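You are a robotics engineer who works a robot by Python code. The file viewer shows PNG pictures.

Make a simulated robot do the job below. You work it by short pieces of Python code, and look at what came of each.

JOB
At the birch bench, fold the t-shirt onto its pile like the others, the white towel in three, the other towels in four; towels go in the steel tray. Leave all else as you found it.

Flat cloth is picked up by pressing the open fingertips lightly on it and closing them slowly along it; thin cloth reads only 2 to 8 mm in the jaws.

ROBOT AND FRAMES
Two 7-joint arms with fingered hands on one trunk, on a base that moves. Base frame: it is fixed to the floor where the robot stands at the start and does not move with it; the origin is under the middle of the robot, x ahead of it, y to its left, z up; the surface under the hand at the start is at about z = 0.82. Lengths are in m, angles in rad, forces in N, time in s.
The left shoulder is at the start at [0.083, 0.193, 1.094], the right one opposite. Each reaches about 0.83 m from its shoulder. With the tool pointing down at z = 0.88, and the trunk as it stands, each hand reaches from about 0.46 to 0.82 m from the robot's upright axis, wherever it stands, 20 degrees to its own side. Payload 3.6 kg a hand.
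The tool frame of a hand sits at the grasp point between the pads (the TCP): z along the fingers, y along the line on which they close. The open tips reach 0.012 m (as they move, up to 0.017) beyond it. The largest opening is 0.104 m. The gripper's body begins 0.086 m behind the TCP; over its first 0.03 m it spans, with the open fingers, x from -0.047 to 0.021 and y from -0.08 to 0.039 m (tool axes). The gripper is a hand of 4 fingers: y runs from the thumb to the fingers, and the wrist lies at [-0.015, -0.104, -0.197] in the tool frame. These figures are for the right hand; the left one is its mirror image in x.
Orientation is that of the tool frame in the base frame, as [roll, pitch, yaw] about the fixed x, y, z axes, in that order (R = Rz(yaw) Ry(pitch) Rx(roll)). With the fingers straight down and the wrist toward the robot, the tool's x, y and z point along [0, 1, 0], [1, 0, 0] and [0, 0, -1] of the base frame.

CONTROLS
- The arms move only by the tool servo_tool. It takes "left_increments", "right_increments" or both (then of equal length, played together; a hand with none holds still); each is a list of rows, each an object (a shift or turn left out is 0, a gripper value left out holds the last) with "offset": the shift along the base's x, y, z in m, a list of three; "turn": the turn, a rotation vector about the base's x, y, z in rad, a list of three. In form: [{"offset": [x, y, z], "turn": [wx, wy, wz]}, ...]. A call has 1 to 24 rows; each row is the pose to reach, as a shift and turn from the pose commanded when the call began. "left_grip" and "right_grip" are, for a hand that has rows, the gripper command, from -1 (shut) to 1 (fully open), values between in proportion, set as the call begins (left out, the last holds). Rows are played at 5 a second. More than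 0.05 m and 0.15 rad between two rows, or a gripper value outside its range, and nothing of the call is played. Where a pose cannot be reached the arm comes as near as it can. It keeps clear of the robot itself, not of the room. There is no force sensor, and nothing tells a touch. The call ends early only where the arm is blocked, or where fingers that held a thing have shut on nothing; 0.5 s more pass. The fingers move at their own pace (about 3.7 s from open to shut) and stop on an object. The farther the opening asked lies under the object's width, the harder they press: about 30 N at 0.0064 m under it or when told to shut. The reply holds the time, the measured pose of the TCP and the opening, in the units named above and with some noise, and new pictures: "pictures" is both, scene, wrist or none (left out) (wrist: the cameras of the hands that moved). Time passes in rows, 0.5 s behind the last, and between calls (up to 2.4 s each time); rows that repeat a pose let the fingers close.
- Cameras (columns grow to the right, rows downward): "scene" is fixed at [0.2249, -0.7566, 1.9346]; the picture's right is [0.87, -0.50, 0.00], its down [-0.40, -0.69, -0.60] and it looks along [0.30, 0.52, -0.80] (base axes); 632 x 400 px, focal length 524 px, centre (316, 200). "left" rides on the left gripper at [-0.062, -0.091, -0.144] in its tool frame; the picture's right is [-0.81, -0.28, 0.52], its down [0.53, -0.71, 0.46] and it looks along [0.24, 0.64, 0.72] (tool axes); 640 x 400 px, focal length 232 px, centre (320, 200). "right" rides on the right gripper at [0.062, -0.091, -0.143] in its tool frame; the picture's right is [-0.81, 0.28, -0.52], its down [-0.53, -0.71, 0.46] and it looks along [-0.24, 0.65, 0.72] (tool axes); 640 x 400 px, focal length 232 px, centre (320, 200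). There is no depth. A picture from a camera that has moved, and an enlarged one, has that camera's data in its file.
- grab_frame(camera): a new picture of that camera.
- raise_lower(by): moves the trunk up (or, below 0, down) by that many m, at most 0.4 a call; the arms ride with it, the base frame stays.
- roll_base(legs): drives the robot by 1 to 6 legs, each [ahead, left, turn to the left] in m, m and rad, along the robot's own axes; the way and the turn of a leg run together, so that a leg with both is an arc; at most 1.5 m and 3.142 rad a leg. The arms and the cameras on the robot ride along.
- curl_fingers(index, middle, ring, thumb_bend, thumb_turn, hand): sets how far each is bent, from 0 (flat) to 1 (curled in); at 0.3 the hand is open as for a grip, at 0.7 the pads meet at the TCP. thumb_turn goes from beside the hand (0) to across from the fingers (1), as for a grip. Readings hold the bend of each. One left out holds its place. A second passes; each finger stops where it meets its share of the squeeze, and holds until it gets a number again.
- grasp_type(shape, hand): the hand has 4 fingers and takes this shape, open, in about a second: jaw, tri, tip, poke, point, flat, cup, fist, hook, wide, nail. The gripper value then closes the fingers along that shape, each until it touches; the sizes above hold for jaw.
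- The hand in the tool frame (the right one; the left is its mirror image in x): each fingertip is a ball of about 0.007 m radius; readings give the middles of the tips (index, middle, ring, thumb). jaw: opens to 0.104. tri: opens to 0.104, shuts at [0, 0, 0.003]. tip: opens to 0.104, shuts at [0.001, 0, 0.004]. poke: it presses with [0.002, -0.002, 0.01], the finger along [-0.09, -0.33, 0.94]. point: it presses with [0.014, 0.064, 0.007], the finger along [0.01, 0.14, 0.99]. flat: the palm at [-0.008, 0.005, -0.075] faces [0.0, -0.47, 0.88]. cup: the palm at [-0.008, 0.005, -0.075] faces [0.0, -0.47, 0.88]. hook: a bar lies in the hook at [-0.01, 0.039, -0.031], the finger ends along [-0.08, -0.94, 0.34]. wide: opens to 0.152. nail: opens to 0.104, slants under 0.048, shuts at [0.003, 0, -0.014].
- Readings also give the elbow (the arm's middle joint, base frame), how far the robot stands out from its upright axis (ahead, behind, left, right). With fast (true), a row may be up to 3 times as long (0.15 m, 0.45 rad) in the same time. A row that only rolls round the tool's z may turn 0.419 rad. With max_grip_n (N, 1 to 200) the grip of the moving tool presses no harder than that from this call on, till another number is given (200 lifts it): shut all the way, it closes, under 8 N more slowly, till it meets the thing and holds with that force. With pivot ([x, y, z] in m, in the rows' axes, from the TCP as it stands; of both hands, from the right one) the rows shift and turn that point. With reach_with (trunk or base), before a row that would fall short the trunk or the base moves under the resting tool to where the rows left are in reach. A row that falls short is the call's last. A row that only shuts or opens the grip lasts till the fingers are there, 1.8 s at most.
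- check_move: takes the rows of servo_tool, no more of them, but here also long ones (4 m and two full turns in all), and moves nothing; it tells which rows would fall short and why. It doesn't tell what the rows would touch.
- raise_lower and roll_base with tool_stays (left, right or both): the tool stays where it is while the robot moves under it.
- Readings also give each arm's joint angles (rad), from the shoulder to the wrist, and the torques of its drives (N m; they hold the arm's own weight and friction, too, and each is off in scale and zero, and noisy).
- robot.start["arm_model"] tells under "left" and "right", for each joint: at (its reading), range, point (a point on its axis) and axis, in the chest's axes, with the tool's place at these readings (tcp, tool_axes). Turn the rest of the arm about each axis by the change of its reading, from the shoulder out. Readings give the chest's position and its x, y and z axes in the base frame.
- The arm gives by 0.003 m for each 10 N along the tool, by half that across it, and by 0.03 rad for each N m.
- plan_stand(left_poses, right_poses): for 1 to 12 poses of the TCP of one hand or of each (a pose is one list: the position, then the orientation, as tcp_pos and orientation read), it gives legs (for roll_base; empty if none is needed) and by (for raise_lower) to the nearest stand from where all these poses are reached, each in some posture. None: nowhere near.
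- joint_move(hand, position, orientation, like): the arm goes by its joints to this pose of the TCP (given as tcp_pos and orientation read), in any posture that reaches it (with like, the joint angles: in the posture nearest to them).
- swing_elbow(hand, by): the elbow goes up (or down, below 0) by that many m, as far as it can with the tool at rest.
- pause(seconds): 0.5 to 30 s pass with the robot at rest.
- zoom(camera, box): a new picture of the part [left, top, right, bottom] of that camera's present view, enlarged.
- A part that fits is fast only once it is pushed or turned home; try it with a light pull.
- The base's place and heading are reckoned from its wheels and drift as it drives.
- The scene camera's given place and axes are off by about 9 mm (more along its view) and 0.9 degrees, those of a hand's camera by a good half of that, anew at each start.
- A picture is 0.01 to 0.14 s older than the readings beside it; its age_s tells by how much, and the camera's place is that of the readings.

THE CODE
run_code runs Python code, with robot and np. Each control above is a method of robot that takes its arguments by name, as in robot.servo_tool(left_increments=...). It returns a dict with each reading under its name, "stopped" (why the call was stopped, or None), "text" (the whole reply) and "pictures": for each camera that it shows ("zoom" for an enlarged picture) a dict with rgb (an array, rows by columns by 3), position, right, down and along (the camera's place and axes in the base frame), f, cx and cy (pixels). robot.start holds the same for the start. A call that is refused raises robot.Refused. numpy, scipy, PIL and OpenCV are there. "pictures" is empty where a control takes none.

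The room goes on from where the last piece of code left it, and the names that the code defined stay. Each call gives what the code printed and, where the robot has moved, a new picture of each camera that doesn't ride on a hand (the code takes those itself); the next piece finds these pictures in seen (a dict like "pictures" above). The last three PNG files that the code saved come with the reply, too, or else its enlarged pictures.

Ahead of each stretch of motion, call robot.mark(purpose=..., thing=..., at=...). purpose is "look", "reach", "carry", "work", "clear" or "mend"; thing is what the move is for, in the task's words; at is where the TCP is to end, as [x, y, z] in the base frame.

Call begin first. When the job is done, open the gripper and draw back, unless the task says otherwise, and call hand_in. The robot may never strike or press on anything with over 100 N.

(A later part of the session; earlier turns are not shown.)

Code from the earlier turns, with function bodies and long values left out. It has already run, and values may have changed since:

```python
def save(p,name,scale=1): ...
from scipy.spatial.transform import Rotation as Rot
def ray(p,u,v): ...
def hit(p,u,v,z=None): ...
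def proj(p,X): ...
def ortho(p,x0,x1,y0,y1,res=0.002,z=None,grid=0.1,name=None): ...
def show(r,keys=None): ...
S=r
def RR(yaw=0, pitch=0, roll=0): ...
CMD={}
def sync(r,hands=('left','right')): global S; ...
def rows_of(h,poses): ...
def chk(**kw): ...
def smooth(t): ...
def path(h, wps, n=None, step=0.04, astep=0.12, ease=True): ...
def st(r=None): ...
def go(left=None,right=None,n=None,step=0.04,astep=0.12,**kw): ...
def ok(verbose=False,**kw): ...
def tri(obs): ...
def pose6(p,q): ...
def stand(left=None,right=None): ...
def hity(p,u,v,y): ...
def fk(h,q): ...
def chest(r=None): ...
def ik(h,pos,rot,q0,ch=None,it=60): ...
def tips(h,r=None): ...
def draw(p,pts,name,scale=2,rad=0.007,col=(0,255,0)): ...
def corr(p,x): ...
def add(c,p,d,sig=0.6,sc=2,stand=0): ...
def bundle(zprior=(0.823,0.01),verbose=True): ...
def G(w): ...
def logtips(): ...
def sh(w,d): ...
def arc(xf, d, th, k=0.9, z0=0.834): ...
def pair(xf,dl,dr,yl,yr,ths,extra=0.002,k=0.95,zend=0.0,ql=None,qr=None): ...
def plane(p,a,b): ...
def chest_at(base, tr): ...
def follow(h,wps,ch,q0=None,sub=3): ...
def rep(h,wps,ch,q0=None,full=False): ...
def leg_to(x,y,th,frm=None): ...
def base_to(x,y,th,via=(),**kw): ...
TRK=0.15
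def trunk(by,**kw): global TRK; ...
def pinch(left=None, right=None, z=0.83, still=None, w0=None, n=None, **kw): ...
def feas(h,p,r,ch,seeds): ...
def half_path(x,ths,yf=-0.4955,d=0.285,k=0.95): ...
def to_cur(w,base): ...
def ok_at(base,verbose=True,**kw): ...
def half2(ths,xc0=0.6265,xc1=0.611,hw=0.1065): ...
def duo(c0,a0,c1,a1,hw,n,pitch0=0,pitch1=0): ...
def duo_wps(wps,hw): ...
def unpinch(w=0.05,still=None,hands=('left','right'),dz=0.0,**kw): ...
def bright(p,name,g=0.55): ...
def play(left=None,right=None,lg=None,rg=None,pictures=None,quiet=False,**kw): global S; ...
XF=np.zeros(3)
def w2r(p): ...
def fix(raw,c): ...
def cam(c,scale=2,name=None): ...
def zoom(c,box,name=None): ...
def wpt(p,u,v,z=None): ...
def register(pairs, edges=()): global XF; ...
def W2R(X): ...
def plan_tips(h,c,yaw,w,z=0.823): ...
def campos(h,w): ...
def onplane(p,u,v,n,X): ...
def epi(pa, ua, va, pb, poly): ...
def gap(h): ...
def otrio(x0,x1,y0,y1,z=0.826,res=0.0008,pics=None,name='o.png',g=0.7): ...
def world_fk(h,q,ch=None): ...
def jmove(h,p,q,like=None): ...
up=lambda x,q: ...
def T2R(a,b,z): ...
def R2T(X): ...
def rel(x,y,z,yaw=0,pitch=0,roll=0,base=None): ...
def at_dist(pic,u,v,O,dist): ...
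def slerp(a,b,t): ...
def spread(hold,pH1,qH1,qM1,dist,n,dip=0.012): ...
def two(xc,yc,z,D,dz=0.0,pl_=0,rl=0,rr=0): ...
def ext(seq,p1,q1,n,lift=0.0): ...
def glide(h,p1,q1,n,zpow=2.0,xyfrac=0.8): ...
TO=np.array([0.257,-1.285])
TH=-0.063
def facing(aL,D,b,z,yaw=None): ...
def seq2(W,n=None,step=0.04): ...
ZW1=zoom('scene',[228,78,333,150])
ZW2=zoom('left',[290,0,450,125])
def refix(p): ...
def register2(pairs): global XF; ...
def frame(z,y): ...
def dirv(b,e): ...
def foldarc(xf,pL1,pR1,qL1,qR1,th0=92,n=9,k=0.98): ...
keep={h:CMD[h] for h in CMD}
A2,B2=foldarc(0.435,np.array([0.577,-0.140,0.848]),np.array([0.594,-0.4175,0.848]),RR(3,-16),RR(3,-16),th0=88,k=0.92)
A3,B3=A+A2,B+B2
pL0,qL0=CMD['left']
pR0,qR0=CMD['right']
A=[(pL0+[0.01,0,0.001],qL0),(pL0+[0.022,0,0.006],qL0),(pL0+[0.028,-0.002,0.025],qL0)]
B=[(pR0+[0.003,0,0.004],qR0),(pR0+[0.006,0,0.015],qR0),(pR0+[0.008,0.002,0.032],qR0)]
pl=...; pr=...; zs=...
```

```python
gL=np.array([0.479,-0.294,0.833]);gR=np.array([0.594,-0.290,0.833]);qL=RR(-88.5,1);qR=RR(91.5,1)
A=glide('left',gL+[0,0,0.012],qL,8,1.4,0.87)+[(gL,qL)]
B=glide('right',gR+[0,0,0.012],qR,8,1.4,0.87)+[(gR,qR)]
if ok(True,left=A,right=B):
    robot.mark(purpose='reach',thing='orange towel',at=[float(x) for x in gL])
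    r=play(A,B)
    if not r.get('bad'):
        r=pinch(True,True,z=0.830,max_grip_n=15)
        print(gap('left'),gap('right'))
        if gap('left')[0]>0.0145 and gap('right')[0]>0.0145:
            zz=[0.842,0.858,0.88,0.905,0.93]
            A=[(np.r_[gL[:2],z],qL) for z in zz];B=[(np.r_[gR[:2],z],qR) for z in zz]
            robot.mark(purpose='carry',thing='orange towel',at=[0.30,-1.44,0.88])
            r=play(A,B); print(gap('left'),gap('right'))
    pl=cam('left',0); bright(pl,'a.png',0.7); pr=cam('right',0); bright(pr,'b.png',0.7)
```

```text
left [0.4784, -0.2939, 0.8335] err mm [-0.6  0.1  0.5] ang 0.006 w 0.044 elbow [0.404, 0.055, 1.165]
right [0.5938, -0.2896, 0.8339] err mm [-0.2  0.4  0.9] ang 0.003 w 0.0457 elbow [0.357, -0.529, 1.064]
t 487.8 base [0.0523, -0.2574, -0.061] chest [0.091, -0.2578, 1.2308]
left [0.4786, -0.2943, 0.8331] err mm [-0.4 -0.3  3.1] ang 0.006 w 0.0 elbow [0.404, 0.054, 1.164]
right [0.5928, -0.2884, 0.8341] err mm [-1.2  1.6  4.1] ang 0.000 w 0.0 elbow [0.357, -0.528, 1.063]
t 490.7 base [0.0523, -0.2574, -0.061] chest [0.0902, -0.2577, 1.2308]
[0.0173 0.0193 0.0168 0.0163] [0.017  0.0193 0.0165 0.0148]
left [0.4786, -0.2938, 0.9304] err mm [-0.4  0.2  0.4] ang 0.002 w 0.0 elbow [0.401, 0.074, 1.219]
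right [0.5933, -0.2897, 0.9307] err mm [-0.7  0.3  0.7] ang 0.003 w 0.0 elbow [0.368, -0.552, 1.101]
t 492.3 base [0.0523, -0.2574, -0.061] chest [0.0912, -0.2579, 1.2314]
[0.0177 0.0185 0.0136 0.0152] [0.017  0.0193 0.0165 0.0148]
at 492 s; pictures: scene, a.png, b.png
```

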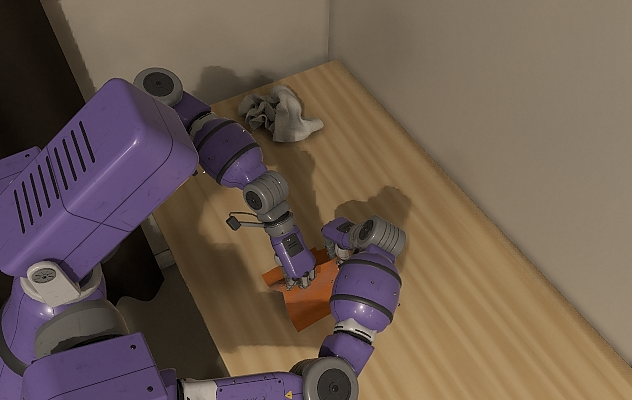

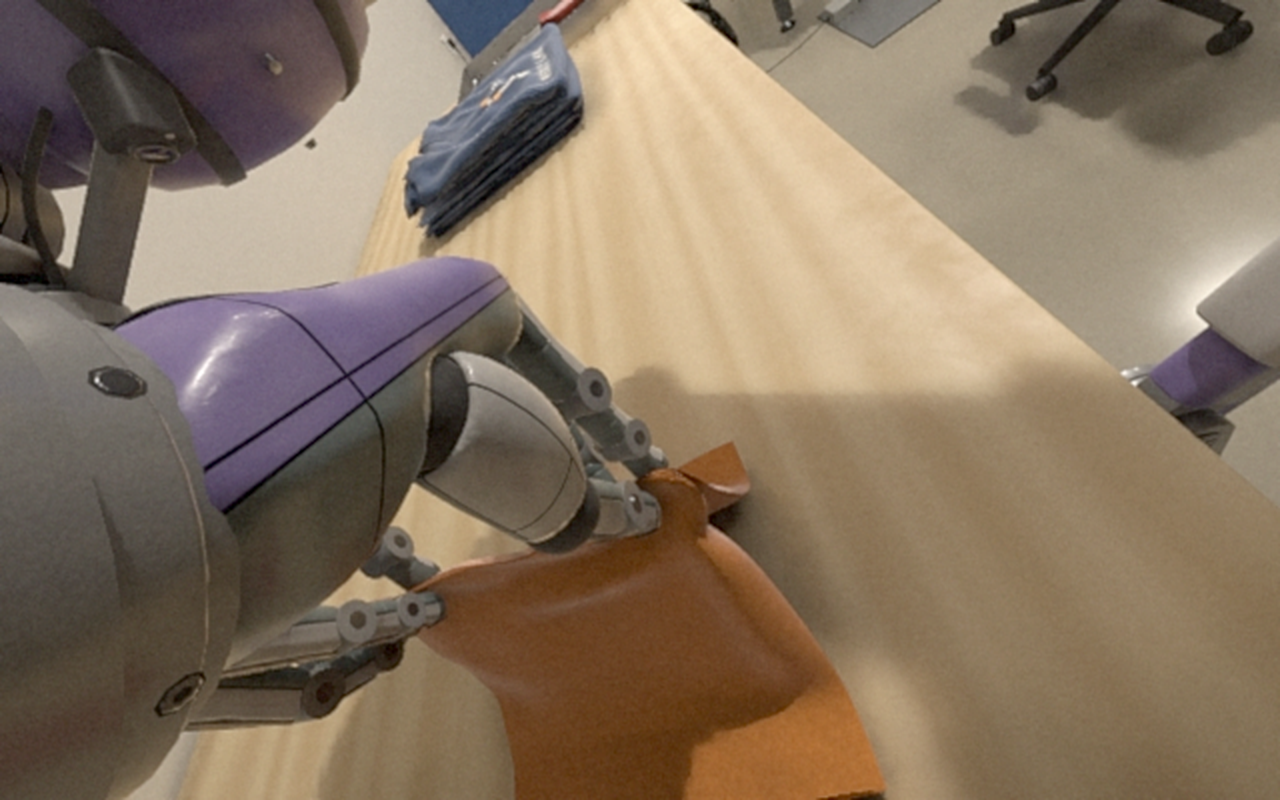

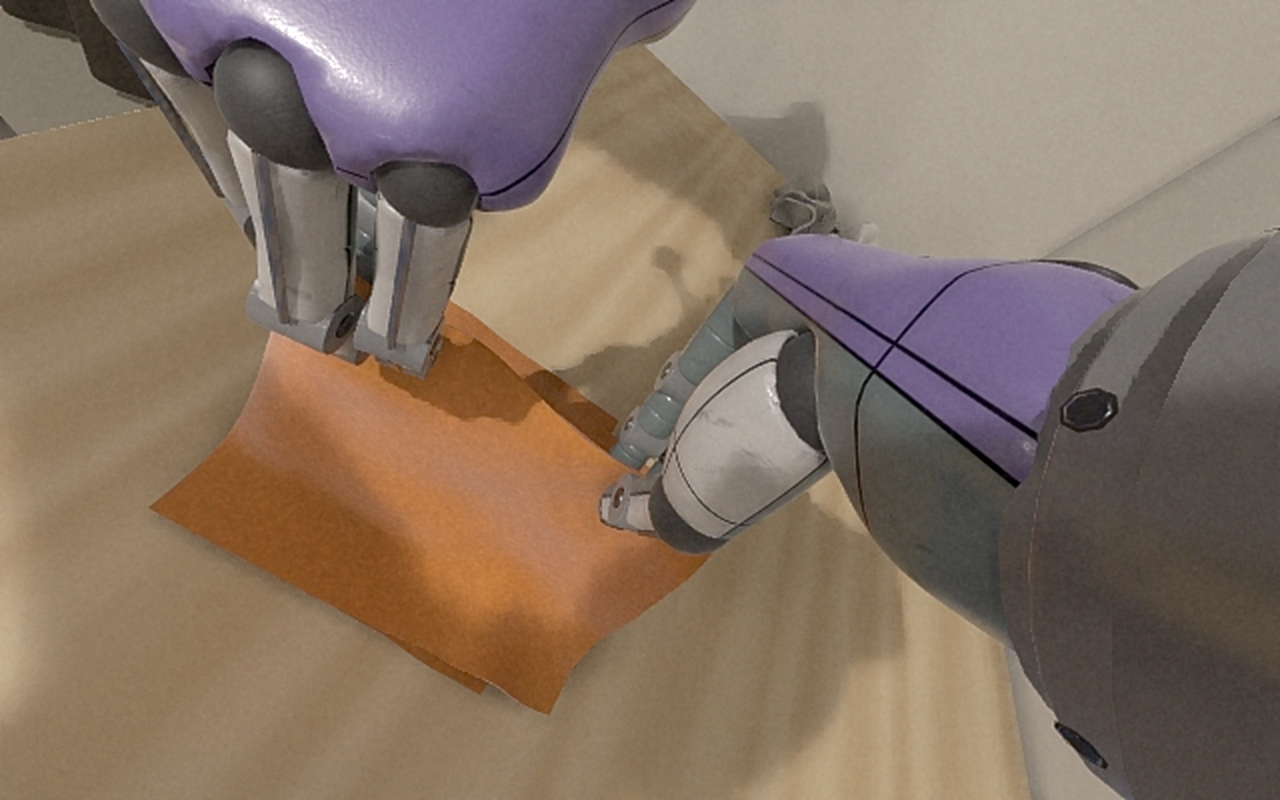

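```python
print(np.round(W2R(np.array([0.266,-0.3,0.82])),3),np.round(W2R(np.array([0.262,-1.4,0.82])),3))
print(S['left_joint angles'],S['right_joint angles'])
TOs,THs=TO.copy(),TH
for bx,bb in[(0.265,0.12),(0.265,0.2),(0.285,0.2),(0.285,0.26)]:
    TO=np.array([bx,bb]);TH=0.0
    W=[facing(0.228,0.115,b,z) for b,z in[(bb+0.03,1.12),(0.3,1.1),(0.41,1.05),(0.40,0.96),(0.33,0.925),(0.25,0.885),(0.15,0.853),(0.09,0.85)]]
    ch=chest_at((0,0,0),TRK)
    print(bx,bb,rep('left',[w[0] for w in W],ch),'|',rep('right',[w[1] for w in W],ch))
TO,TH=TOs,THs
print([k for k in S if 'stand' in k or 'out' in k],[S[k] for k in S if 'stand' in k or 'out' in k])
```

```text
[ 0.281 -0.306  0.82 ] [ 0.204 -1.403  0.82 ]
[1.991, 0.613, -1.916, 1.885, 1.696, -0.606, -0.339] [1.506, 0.354, -1.065, 1.222, 1.585, -1.318, -0.97]
0.265 0.12 ok ok ok ok ok ok ok ok | ok ok ok ok 0.009 0.012 0.010 0.003
0.265 0.2 ok ok ok ok ok ok ok ok | ok ok ok ok ok ok 0.009 0.029
0.285 0.2 ok ok ok ok ok ok ok ok | ok ok ok ok ok 0.003 0.028 0.048
0.285 0.26 ok ok ok ok ok ok ok ok | ok ok ok ok ok 0.012 0.047 0.074
["left joints allow a turn about the tool's z of", "right joints allow a turn about the tool's z of", 'stands out'] [[1.571, 0.0], [1.222, -0.873], [0.62, 0.26, 0.42, 0.36]]
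at 492 s; pictures: none, as the robot has not moved
```

```python
def facing(aL,D,b,z,lean=0,pitch=0):
    y=np.degrees(TH)
    return (T2R(aL,b,z),RR(y-90,pitch,lean)),(T2R(aL+D,b,z),RR(y+90,pitch,-lean))
for bx,bb,ln in[(0.265,0.14,12),(0.285,0.14,12),(0.285,0.14,18),(0.285,0.1,15),(0.30,0.12,18)]:
    TO=np.array([bx,bb]);TH=0.0
    W=[facing(0.228,0.115,b,z,ln) for b,z in[(bb+0.03,1.12),(0.3,1.1),(0.41,1.05),(0.40,0.96),(0.33,0.925),(0.25,0.885),(0.15,0.853),(0.09,0.85)]]
    ch=chest_at((0,0,0),TRK)
    print(bx,bb,ln,rep('left',[w[0] for w in W],ch),'|',rep('right',[w[1] for w in W],ch))
TO,TH=TOs,THs
```

```text
0.265 0.14 12 ok ok ok ok ok ok ok ok | ok ok ok ok ok ok ok ok
0.285 0.14 12 ok ok ok ok ok ok ok ok | ok ok ok ok ok ok ok ok
0.285 0.14 18 ok ok ok ok ok ok ok ok | ok ok ok ok ok ok ok ok
0.285 0.1 15 ok ok ok ok ok ok ok ok | ok ok ok ok ok ok ok ok
0.3 0.12 18 ok ok ok ok ok ok ok ok | ok ok ok ok ok ok ok ok
at 492 s; pictures: none, as the robot has not moved
```

```python
pL0,qL0=CMD['left'];pR0,qR0=CMD['right']
zz=[0.96,0.995,1.03,1.065,1.095,1.12];A=[];B=[]
for k,z in enumerate(zz):
    t=(k+1)/6; yw=1.5-5*t; c=(pL0+pR0)/2+np.array([0.015*t,0,0]); u=np.array([np.cos(np.radians(yw)),np.sin(np.radians(yw)),0])*0.115/2
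    A.append((np.r_[(c-u)[:2],z],RR(yw-90,1-t,8*t)));B.append((np.r_[(c+u)[:2],z],RR(yw+90,1-t,-8*t)))
if ok(True,left=A,right=B):
    robot.mark(purpose='carry',thing='orange towel',at=[0.46,-1.45,0.86])
    r=play(A,B); print(gap('left'),gap('right'))
    if not r.get('bad'):
        r=base_to(-0.045,-1.40,-0.067)
        pl=cam('left',2,'a.png');pr=cam('right',2,'b.png')
        otrio(0.15,0.72,-1.72,-1.15,0.86,0.001,pics=[pl,pr])
```

```text
left [0.494, -0.2886, 1.1204] err mm [-0.1 -0.1  0.4] ang 0.002 w 0.0 elbow [0.381, 0.086, 1.311]
right [0.6088, -0.2951, 1.1204] err mm [-0.1  0.4  0.4] ang 0.002 w 0.0 elbow [0.388, -0.565, 1.195]
t 494.3 base [0.0524, -0.2574, -0.061] chest [0.0905, -0.2578, 1.2339]
[0.0177 0.0208 0.0136 0.0164] [0.017  0.0193 0.0165 0.0148]
left [0.3634, -1.4972, 1.1202] err mm [0. 0. 0.] ang 0.000 w 0.0 elbow [0.269, -1.117, 1.31]
right [0.4778, -1.5099, 1.12] err mm [0. 0. 0.] ang 0.000 w 0.0 elbow [0.244, -1.768, 1.195]
t 505.0 base [-0.0738, -1.4431, -0.111] chest [-0.0381, -1.447, 1.2339]
took 10.699999999999989
at 506 s; pictures: scene, a.png, b.png, o.png
```

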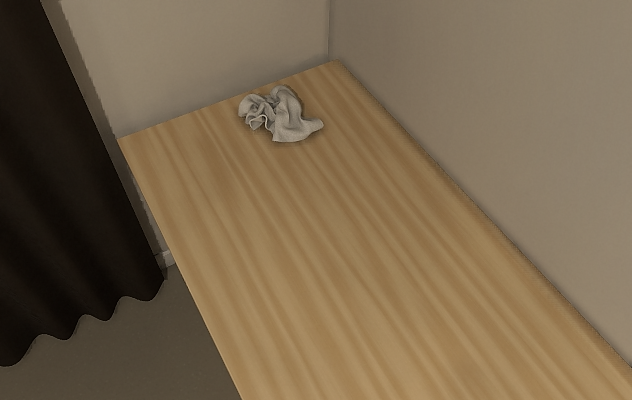

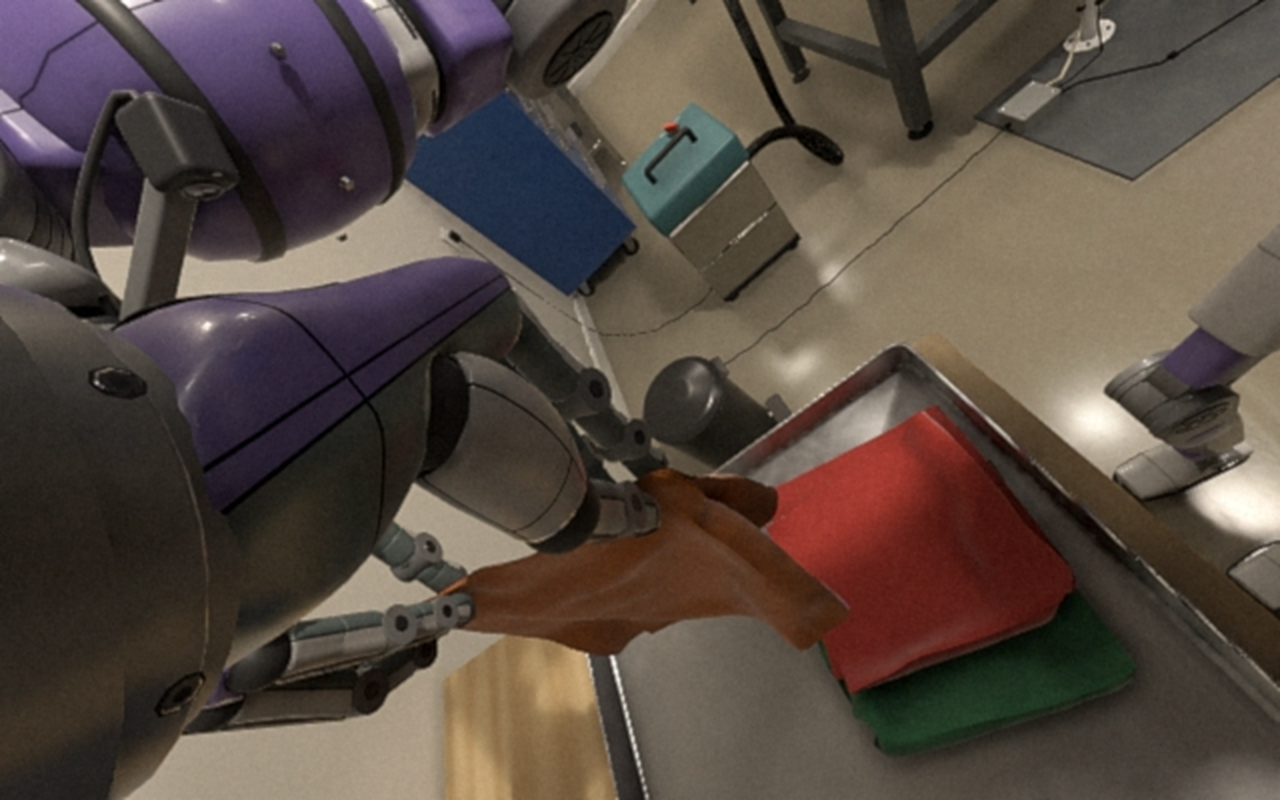

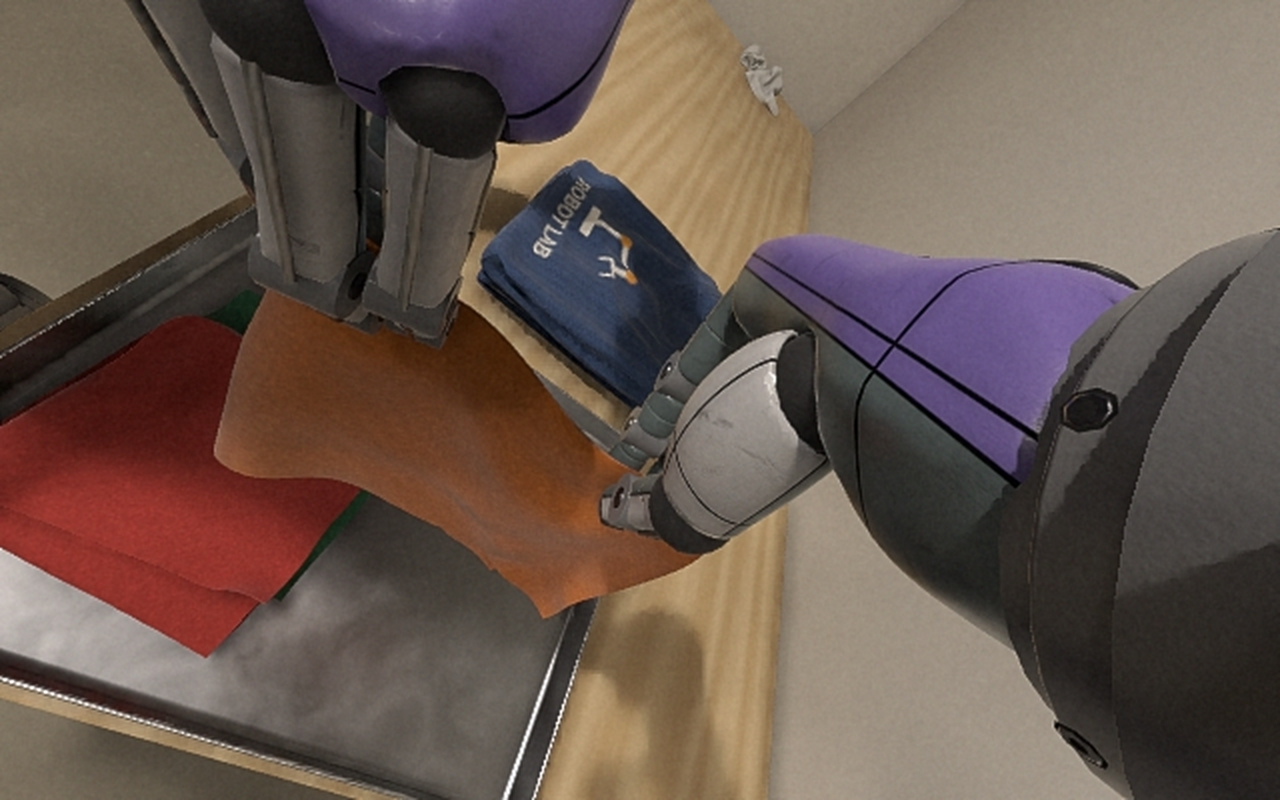

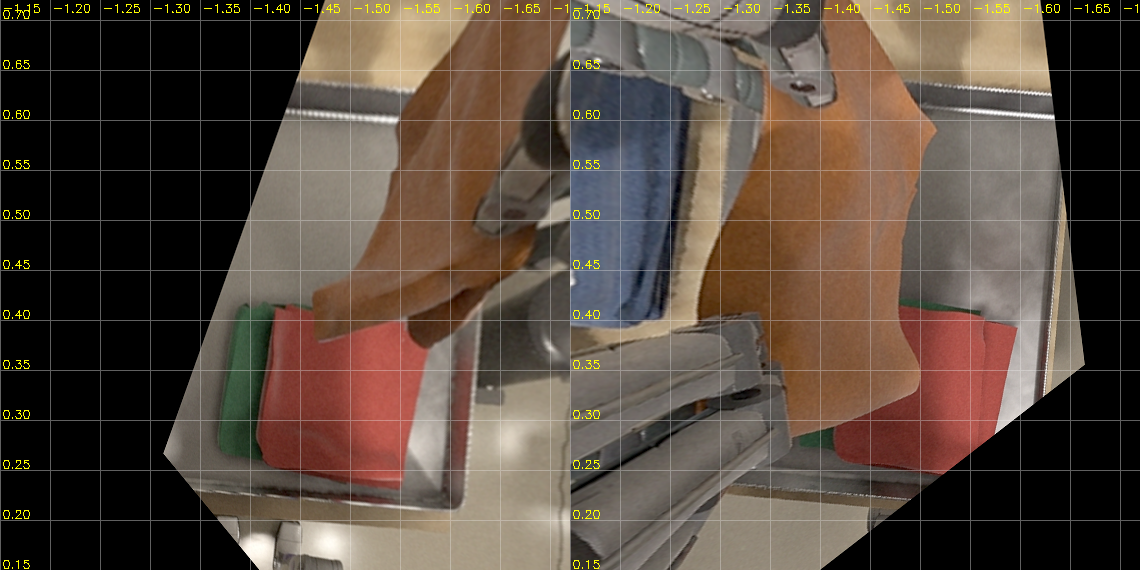

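```python
c_=hit(pl,903/2,343/2,0.86);print(c_, [hit(pr,u/2,v/2,0.86).round(3) for u,v in[(2,675),(420,795),(597,600),(535,797)]])
TO=np.array([0.243,-1.2925]);TH=-0.08
print([R2T(hit(pr,u/2,v/2,0.86)) for u,v in[(2,675),(420,795),(597,600),(535,797)]],[R2T(hit(pr,u/2,v/2,z)) for u,v,z in[(272,600,0.842),(207,657,0.828),(360,492,0.845)]],R2T(hit(pl,878/2,750/2,0.828)))
D=0.115
for ln in(14,18,22):
    W1=[facing(0.19,D,0.31,1.10,10),facing(0.222,D,0.39,1.065,12),facing(0.223,D,0.415,1.02,ln),facing(0.223,D,0.40,0.965,ln)]
    A,B=seq2(W1,step=0.038)
    for b,z in[(0.375,0.949),(0.345,0.933),(0.315,0.917),(0.285,0.902),(0.255,0.888),(0.225,0.876),(0.195,0.865),(0.168,0.858),(0.148,0.854)]:
        l,r_=facing(0.223,D,b,z,ln);A.append(l);B.append(r_)
    l,r_=facing(0.223,D,0.095,0.848,ln)
    print(ln,len(A),ok(True,left=A+[facing(0.223,D,0.12,0.848,ln)[0],l],right=B+[facing(0.223,D,0.12,0.848,ln)[1],r_]),rep('right',B+[r_],chest()))
```

```text
[ 0.20959291 -1.60796712  0.86      ] [array([ 0.324, -1.622,  0.86 ]), array([ 0.542, -1.639,  0.86 ]), array([ 0.638, -1.486,  0.86 ]), array([ 0.627, -1.629,  0.86 ])]
[array([0.107, 0.322]), array([0.326, 0.321]), array([0.409, 0.161]), array([0.409, 0.305])] [array([0.183, 0.253]), array([0.173, 0.292]), array([0.187, 0.17 ])] [0.192 0.086]
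right hand would fall short: row 19, 20 (row 19: the arm is stretched; short by 0.01 m and 0.0 rad; the last pose is in reach with the trunk moved by -0.15 m; with reach_with the robot looks for a place from which the rows are in reach)
14 18 False ok ok ok ok ok ok ok ok ok ok ok ok ok ok ok ok ok ok 0.015
18 18 True ok ok ok ok ok ok ok ok ok ok ok ok ok ok ok ok ok ok ok
22 18 True ok ok ok ok ok ok ok ok ok ok ok ok ok ok ok ok ok ok ok
at 506 s; pictures: scene
```

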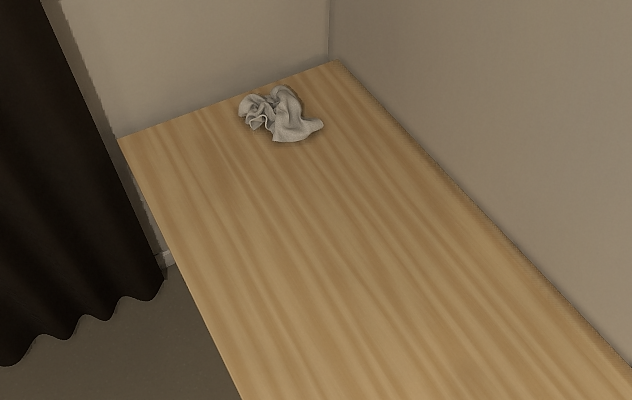

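```python
ln=19;aL=0.226
W1=[facing(0.19,D,0.31,1.10,10),facing(aL,D,0.39,1.065,13),facing(aL,D,0.415,1.02,ln),facing(aL,D,0.40,0.965,ln)]
A,B=seq2(W1,step=0.036)
for b,z in[(0.375,0.949),(0.345,0.933),(0.315,0.917),(0.285,0.902),(0.255,0.888),(0.225,0.876),(0.195,0.865),(0.168,0.857),(0.150,0.852)]:
    l,r_=facing(aL,D,b,z,ln);A.append(l);B.append(r_)
if ok(True,left=A,right=B):
    robot.mark(purpose='carry',thing='orange towel',at=[float(x) for x in A[-1][0]])
    r=play(A,B); print(gap('left'),gap('right'))
    pl=cam('left',0); bright(pl,'a.png',0.7); pr=cam('right',0); bright(pr,'b.png',0.7)
    otrio(0.35,0.70,-1.68,-1.28,0.83,0.0007,pics=[pl,pr])
```

```text
left [0.4567, -1.4597, 0.8529] err mm [0.4 0.4 0.9] ang 0.007 w 0.0 elbow [0.269, -1.119, 1.137]
right [0.571, -1.4681, 0.8528] err mm [0.1 1.2 0.8] ang 0.005 w 0.0 elbow [0.242, -1.66, 1.092]
t 510.3 base [-0.0738, -1.443, -0.111] chest [-0.0381, -1.4461, 1.2335]
[0.0177 0.0208 0.0136 0.0164] [0.017  0.0193 0.0165 0.0148]
at 510 s; pictures: scene, a.png, b.png, o.png
```

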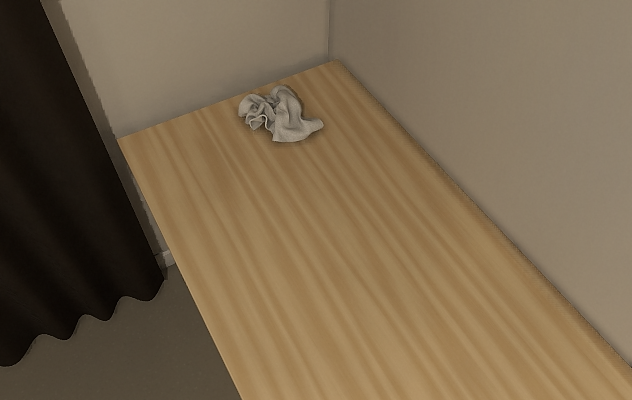

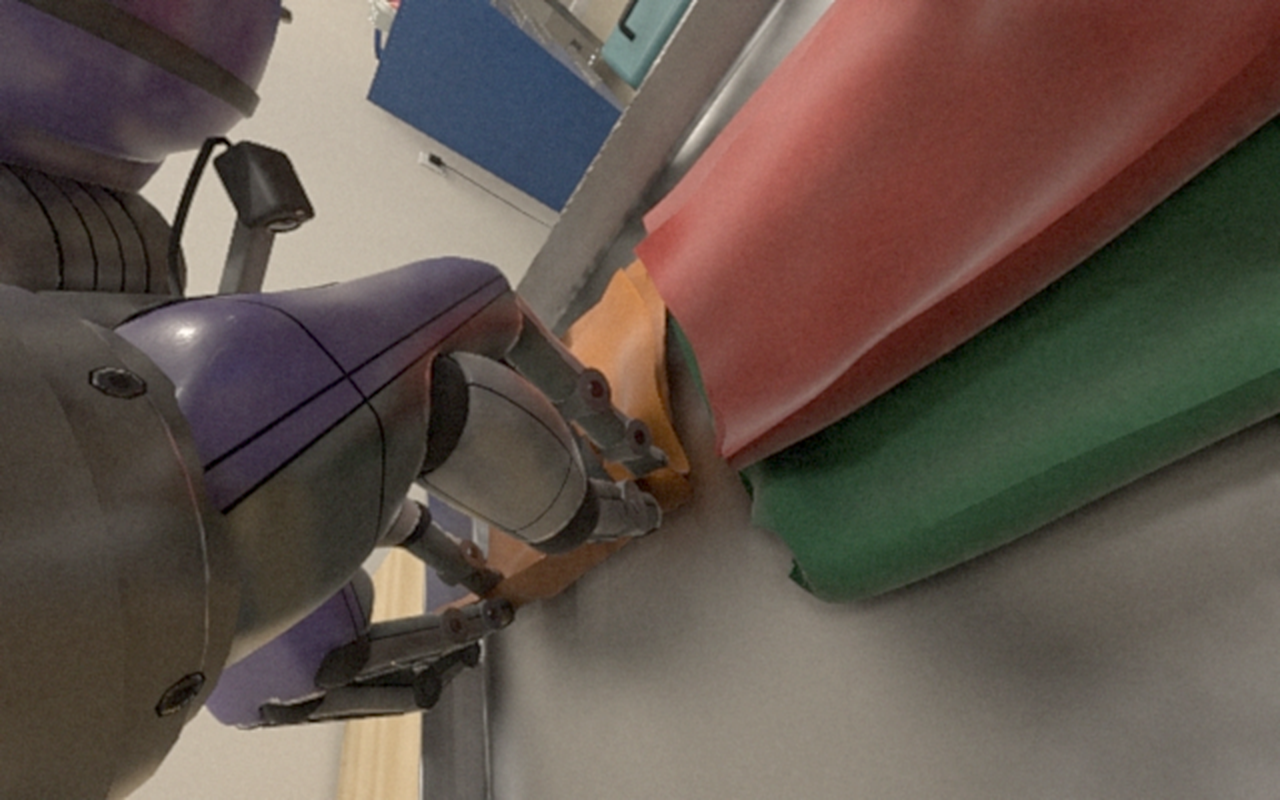

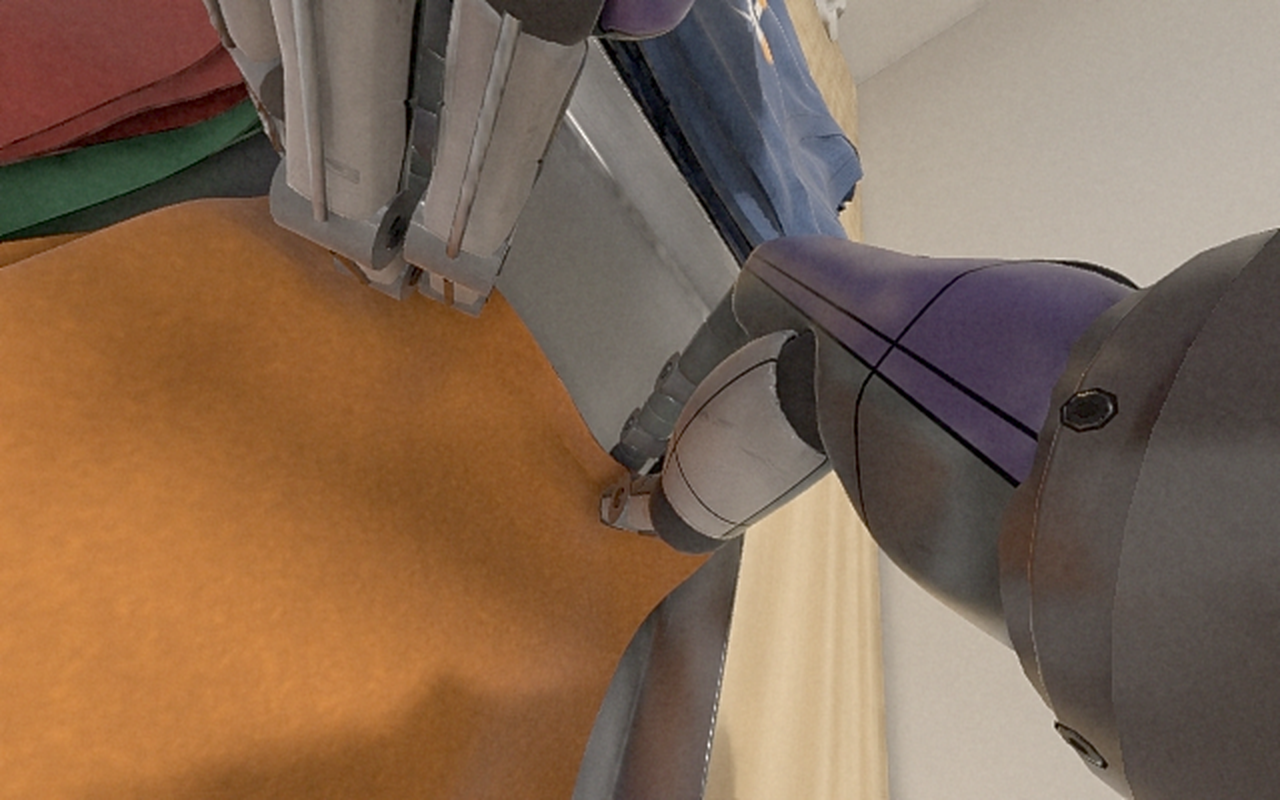

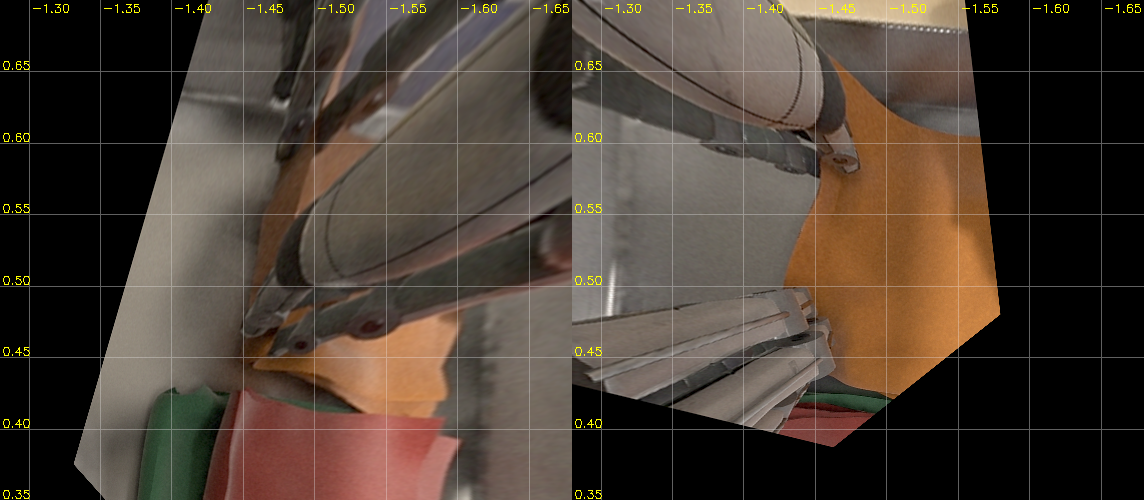

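```python
s=[.003,.006,.012,.022,.034,.046,.055,.059,.059,.05]
zz=[.850,.848,.846,.846,.846,.846,.849,.858,.878,.91]
A=[];B=[]
for a,z in zip(s,zz):
    l,r_=facing(aL,D,0.150-a,z,ln);A.append(l);B.append(r_)
ext(A,T2R(0.17,0.03,1.0),RR(np.degrees(TH)-58),5); ext(B,T2R(0.27,0.24,1.0),RR(np.degrees(TH)+62),5)
if ok(True,left=A,right=B):
    robot.mark(purpose='clear',thing='orange towel',at=[float(x) for x in A[-1][0]])
    r=play(A,B,lg=G(0.035),rg=G(0.035))
    pl=cam('left',0); bright(pl,'a.png',0.7); pr=cam('right',0); bright(pr,'b.png',0.7)
    otrio(0.2,0.70,-1.68,-1.25,0.835,0.0007,pics=[pl,pr])
```

```text
left [0.4097, -1.3356, 0.9996] err mm [-0.4  0.4 -0.4] ang 0.005 w 0.0355 elbow [0.194, -1.01, 1.215]
right [0.4924, -1.5526, 1.0001] err mm [-0.6  0.7  0.1] ang 0.006 w 0.036 elbow [0.212, -1.814, 1.166]
t 513.9 base [-0.0739, -1.443, -0.111] chest [-0.0382, -1.4461, 1.234]
at 514 s; pictures: scene, a.png, b.png, o.png
```

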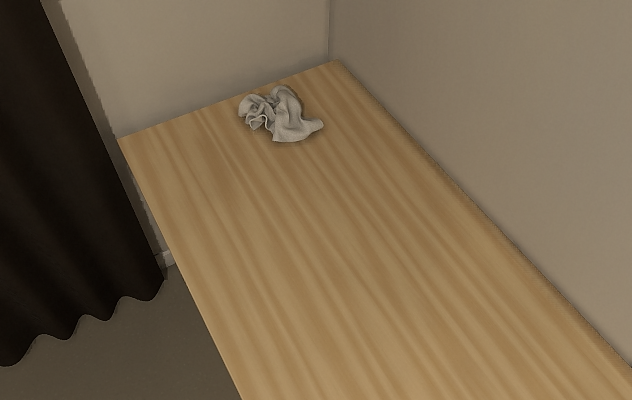

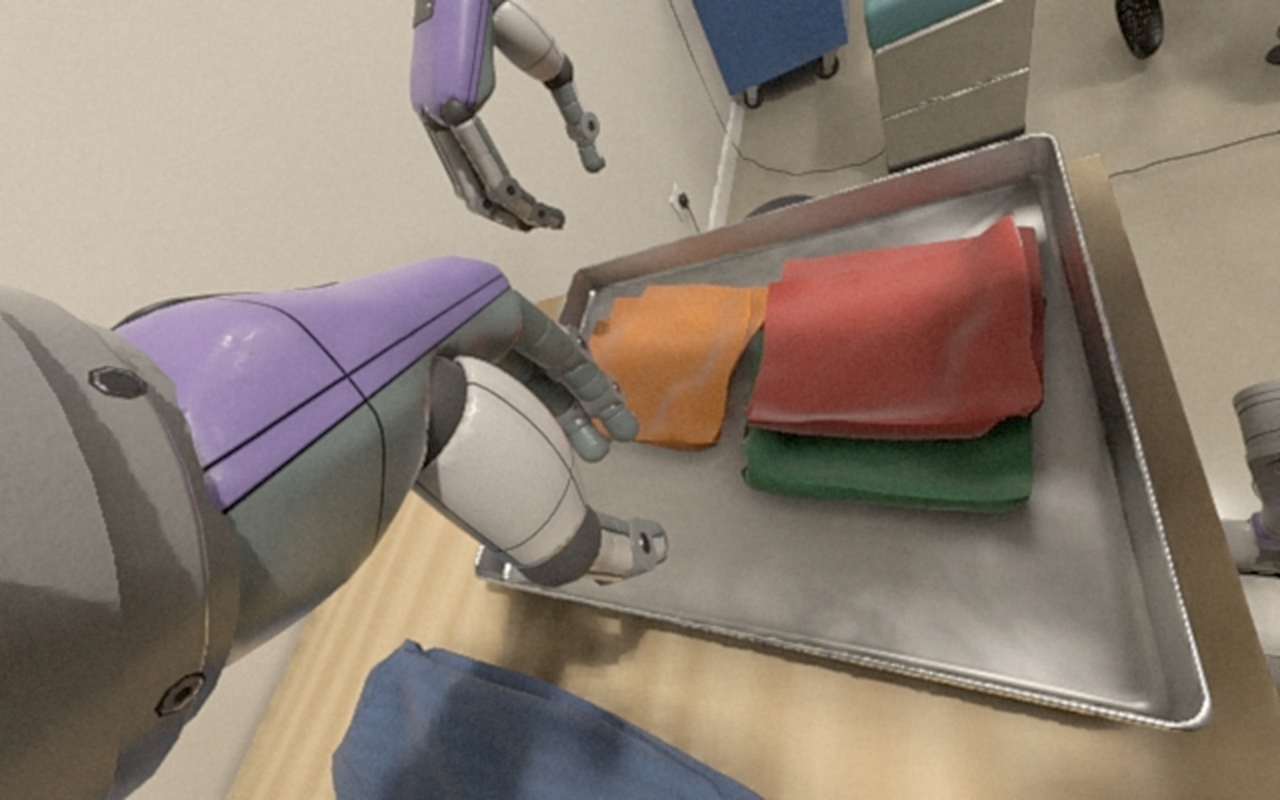

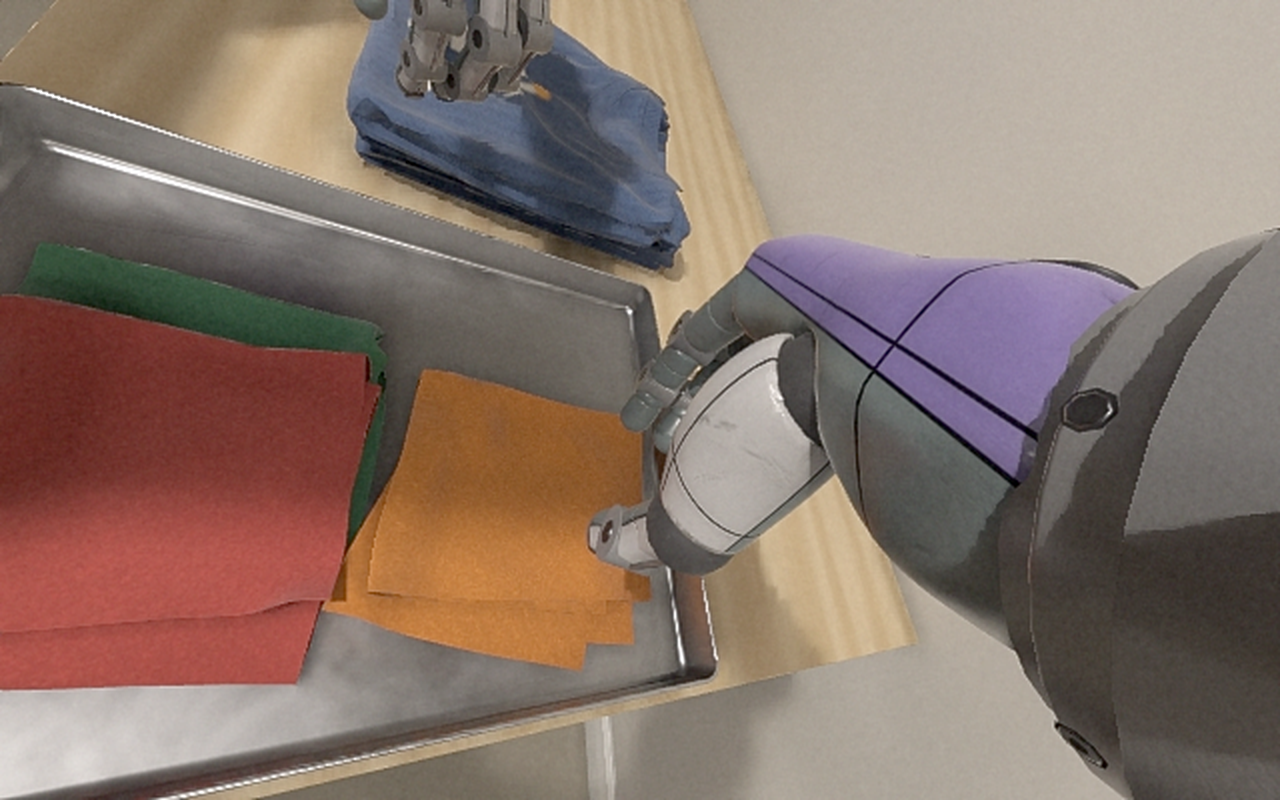

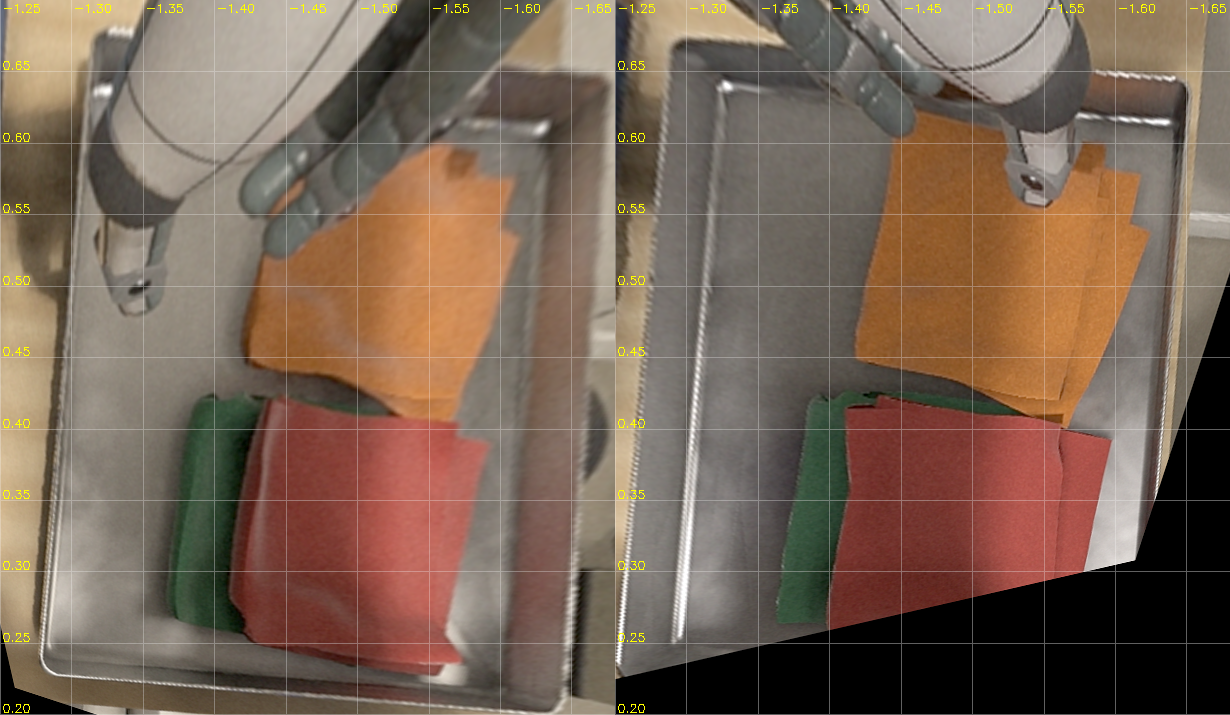

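```python
z3=zoom('right',[150,170,370,350]); bright(z3,'a.png',0.7); z1=zoom('left',[285,130,405,235]); bright(z1,'b.png',0.7)
```

```text
at 514 s; pictures: a.png, b.png
```

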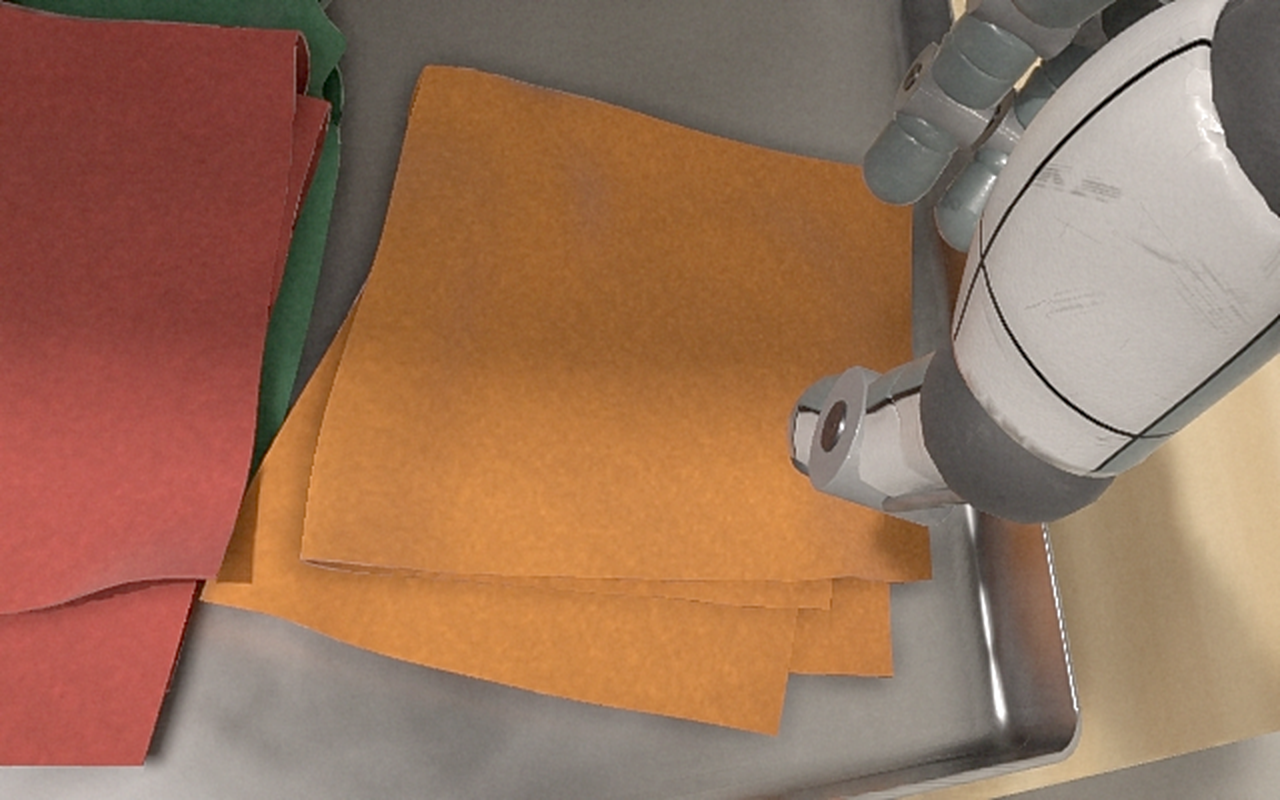

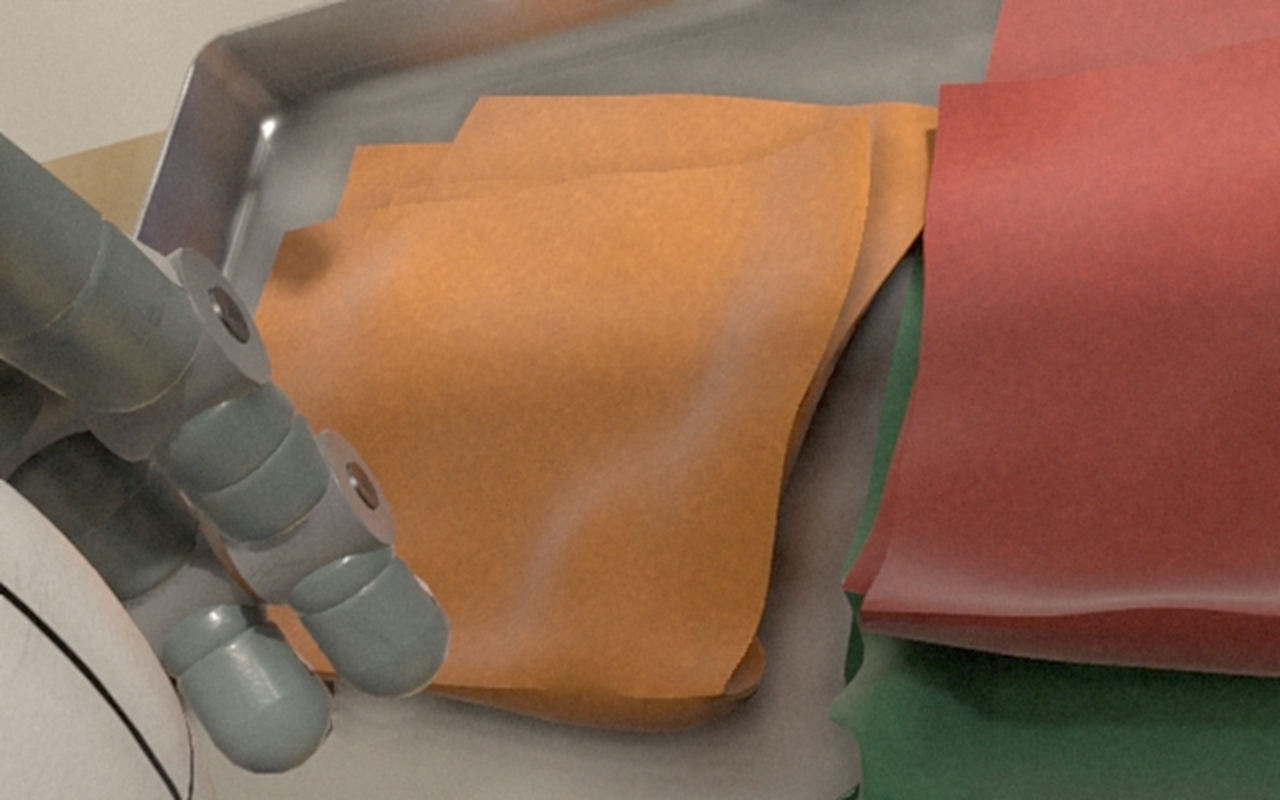

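```python
K={'L1':tri([(z3,931/2,578/2),(z1,283/2,233/2)]),'L4':tri([(z3,892/2,677/2),(z1,356/2,146/2)]),'L3':tri([(z3,778/2,735/2),(z1,479/2,97/2)]),'n12':tri([(z3,301/2,558/2),(z1,870/2,115/2)])}
for k,v in K.items(): print(k,v,R2T(v[0]))
for k,u,v,z in[('L2',831,610,0.827),('n34',200,600,0.826),('nose near',424,66,0.838),('nose far',912,175,0.838)]: X=hit(z3,u/2,v/2,z);print(k,X.round(4),R2T(X))
print(np.linalg.norm(K['L1'][0]-K['L3'][0]))
```

```text
L1 (array([ 0.6039, -1.5929,  0.8262]), [array([-0.5,  0.3]), array([-0.7,  0. ])]) [0.384 0.271]
L4 (array([ 0.5822, -1.6185,  0.8267]), [array([-0.6,  0.3]), array([-0.7,  0.1])]) [0.364 0.298]
L3 (array([ 0.5425, -1.6256,  0.8241]), [array([-1. ,  0.5]), array([-1. ,  0.2])]) [0.325 0.308]
n12 (array([ 0.4191, -1.5612,  0.8427]), [array([-1.3,  0.5]), array([-1.1,  0.4])]) [0.197 0.254]
L2 [ 0.565 -1.596  0.827] [0.345 0.277]
n34 [ 0.4004 -1.5652  0.826 ] [0.179 0.259]
nose near [ 0.4481 -1.4204  0.838 ] [0.215 0.111]
nose far [ 0.6243 -1.4488  0.838 ] [0.393 0.125]
0.06959640795328446
at 514 s; pictures: none, as the robot has not moved
```

```python
ZW1r=refix(ZW1)
def R2W(X): return Rot.from_euler('z',XF[2]).inv().apply(np.array(X)-[XF[0],XF[1],0])
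E2,rs=tri([(ZW1r,541/2,697/2),(ZW2,877/2,403/2)]);print('E2',R2W(E2).round(4),rs)
E1,rs=tri([(ZW1r,333/2,585/2),(ZW2,635/2,615/2)]);print('E1',R2W(E1).round(4),rs)
al_s=[(541,697),(550,630),(565,570),(572,500),(580,420),(588,325),(610,285),(632,263)]
be_s=[(541,697),(600,707),(680,713),(780,708),(860,690),(920,665),(960,622),(1000,597),(1060,572),(1110,542)]
AL=[];BE=[]
for u,v in[(840,378),(800,358),(750,340),(700,325),(650,312),(610,306),(560,314),(510,313),(470,290)]: X,e=epi(ZW2,u,v,ZW1r,al_s);AL.append(R2W(X));print('alpha',R2W(X).round(4),e,np.linalg.norm(X-E2).round(3))
for u,v in[(895,372),(915,342),(935,310),(955,265),(966,220),(955,150),(937,95)]: X,e=epi(ZW2,u,v,ZW1r,be_s);BE.append(R2W(X));print('beta',R2W(X).round(4),e,np.linalg.norm(X-E2).round(3))
for u,v in[(850,392),(800,400),(745,405),(705,445),(670,482),(565,385),(535,590)]:
    X,e=epi(ZW2,u,v,ZW1r,[(333,585),(300,540),(290,490),(320,465),(440,403),(470,425),(475,470),(470,540),(490,570),(520,590),(550,628)]);print('gamma',R2W(X).round(4),e)
E2W=R2W(E2);E1W=R2W(E1)
```

```text
E2 [0.6622 0.2115 0.8269] [array([-0.1,  1.1]), array([-0.9, -0.6])]
E1 [0.6353 0.2802 0.8212] [array([-0.1,  2. ]), array([-1.7, -1. ])]
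alpha [0.6674 0.2174 0.834 ] 0.5 0.011
alpha [0.6735 0.2247 0.8402] 0.8 0.022
alpha [0.6827 0.2344 0.8457] 0.3 0.036
alpha [0.6902 0.2444 0.8517] 0.8 0.05
alpha [0.6976 0.2549 0.8574] 0.6 0.064
alpha [0.7037 0.2639 0.8611] 0.6 0.075
alpha [0.7116 0.2769 0.8622] 0.7 0.089
alpha [0.7199 0.2896 0.8655] 0.8 0.105
alpha [0.732  0.2984 0.871 ] 0.5 0.12
beta [0.6941 0.2039 0.8122] 0.1 0.036
beta [0.6858 0.1983 0.8222] 0.1 0.027
beta [0.6658 0.1939 0.8392] 0.1 0.022
beta [0.703  0.1843 0.8258] 0.1 0.049
beta [0.7219 0.1778 0.8247] 0.7 0.069
beta [0.7552 0.1735 0.8255] 0.2 0.101
beta [0.7678 0.1739 0.8349] 0.2 0.112
gamma [0.6666 0.2162 0.8298] 46.3
gamma [0.6734 0.2275 0.8301] 9.0
gamma [0.6719 0.2399 0.8369] 0.3
gamma [0.6205 0.2485 0.8628] 0.3
gamma [0.6726 0.2633 0.827 ] 0.5
gamma [0.6529 0.2751 0.8745] 0.3
gamma [0.6342 0.2992 0.8407] 0.1
at 514 s; pictures: none, as the robot has not moved
```

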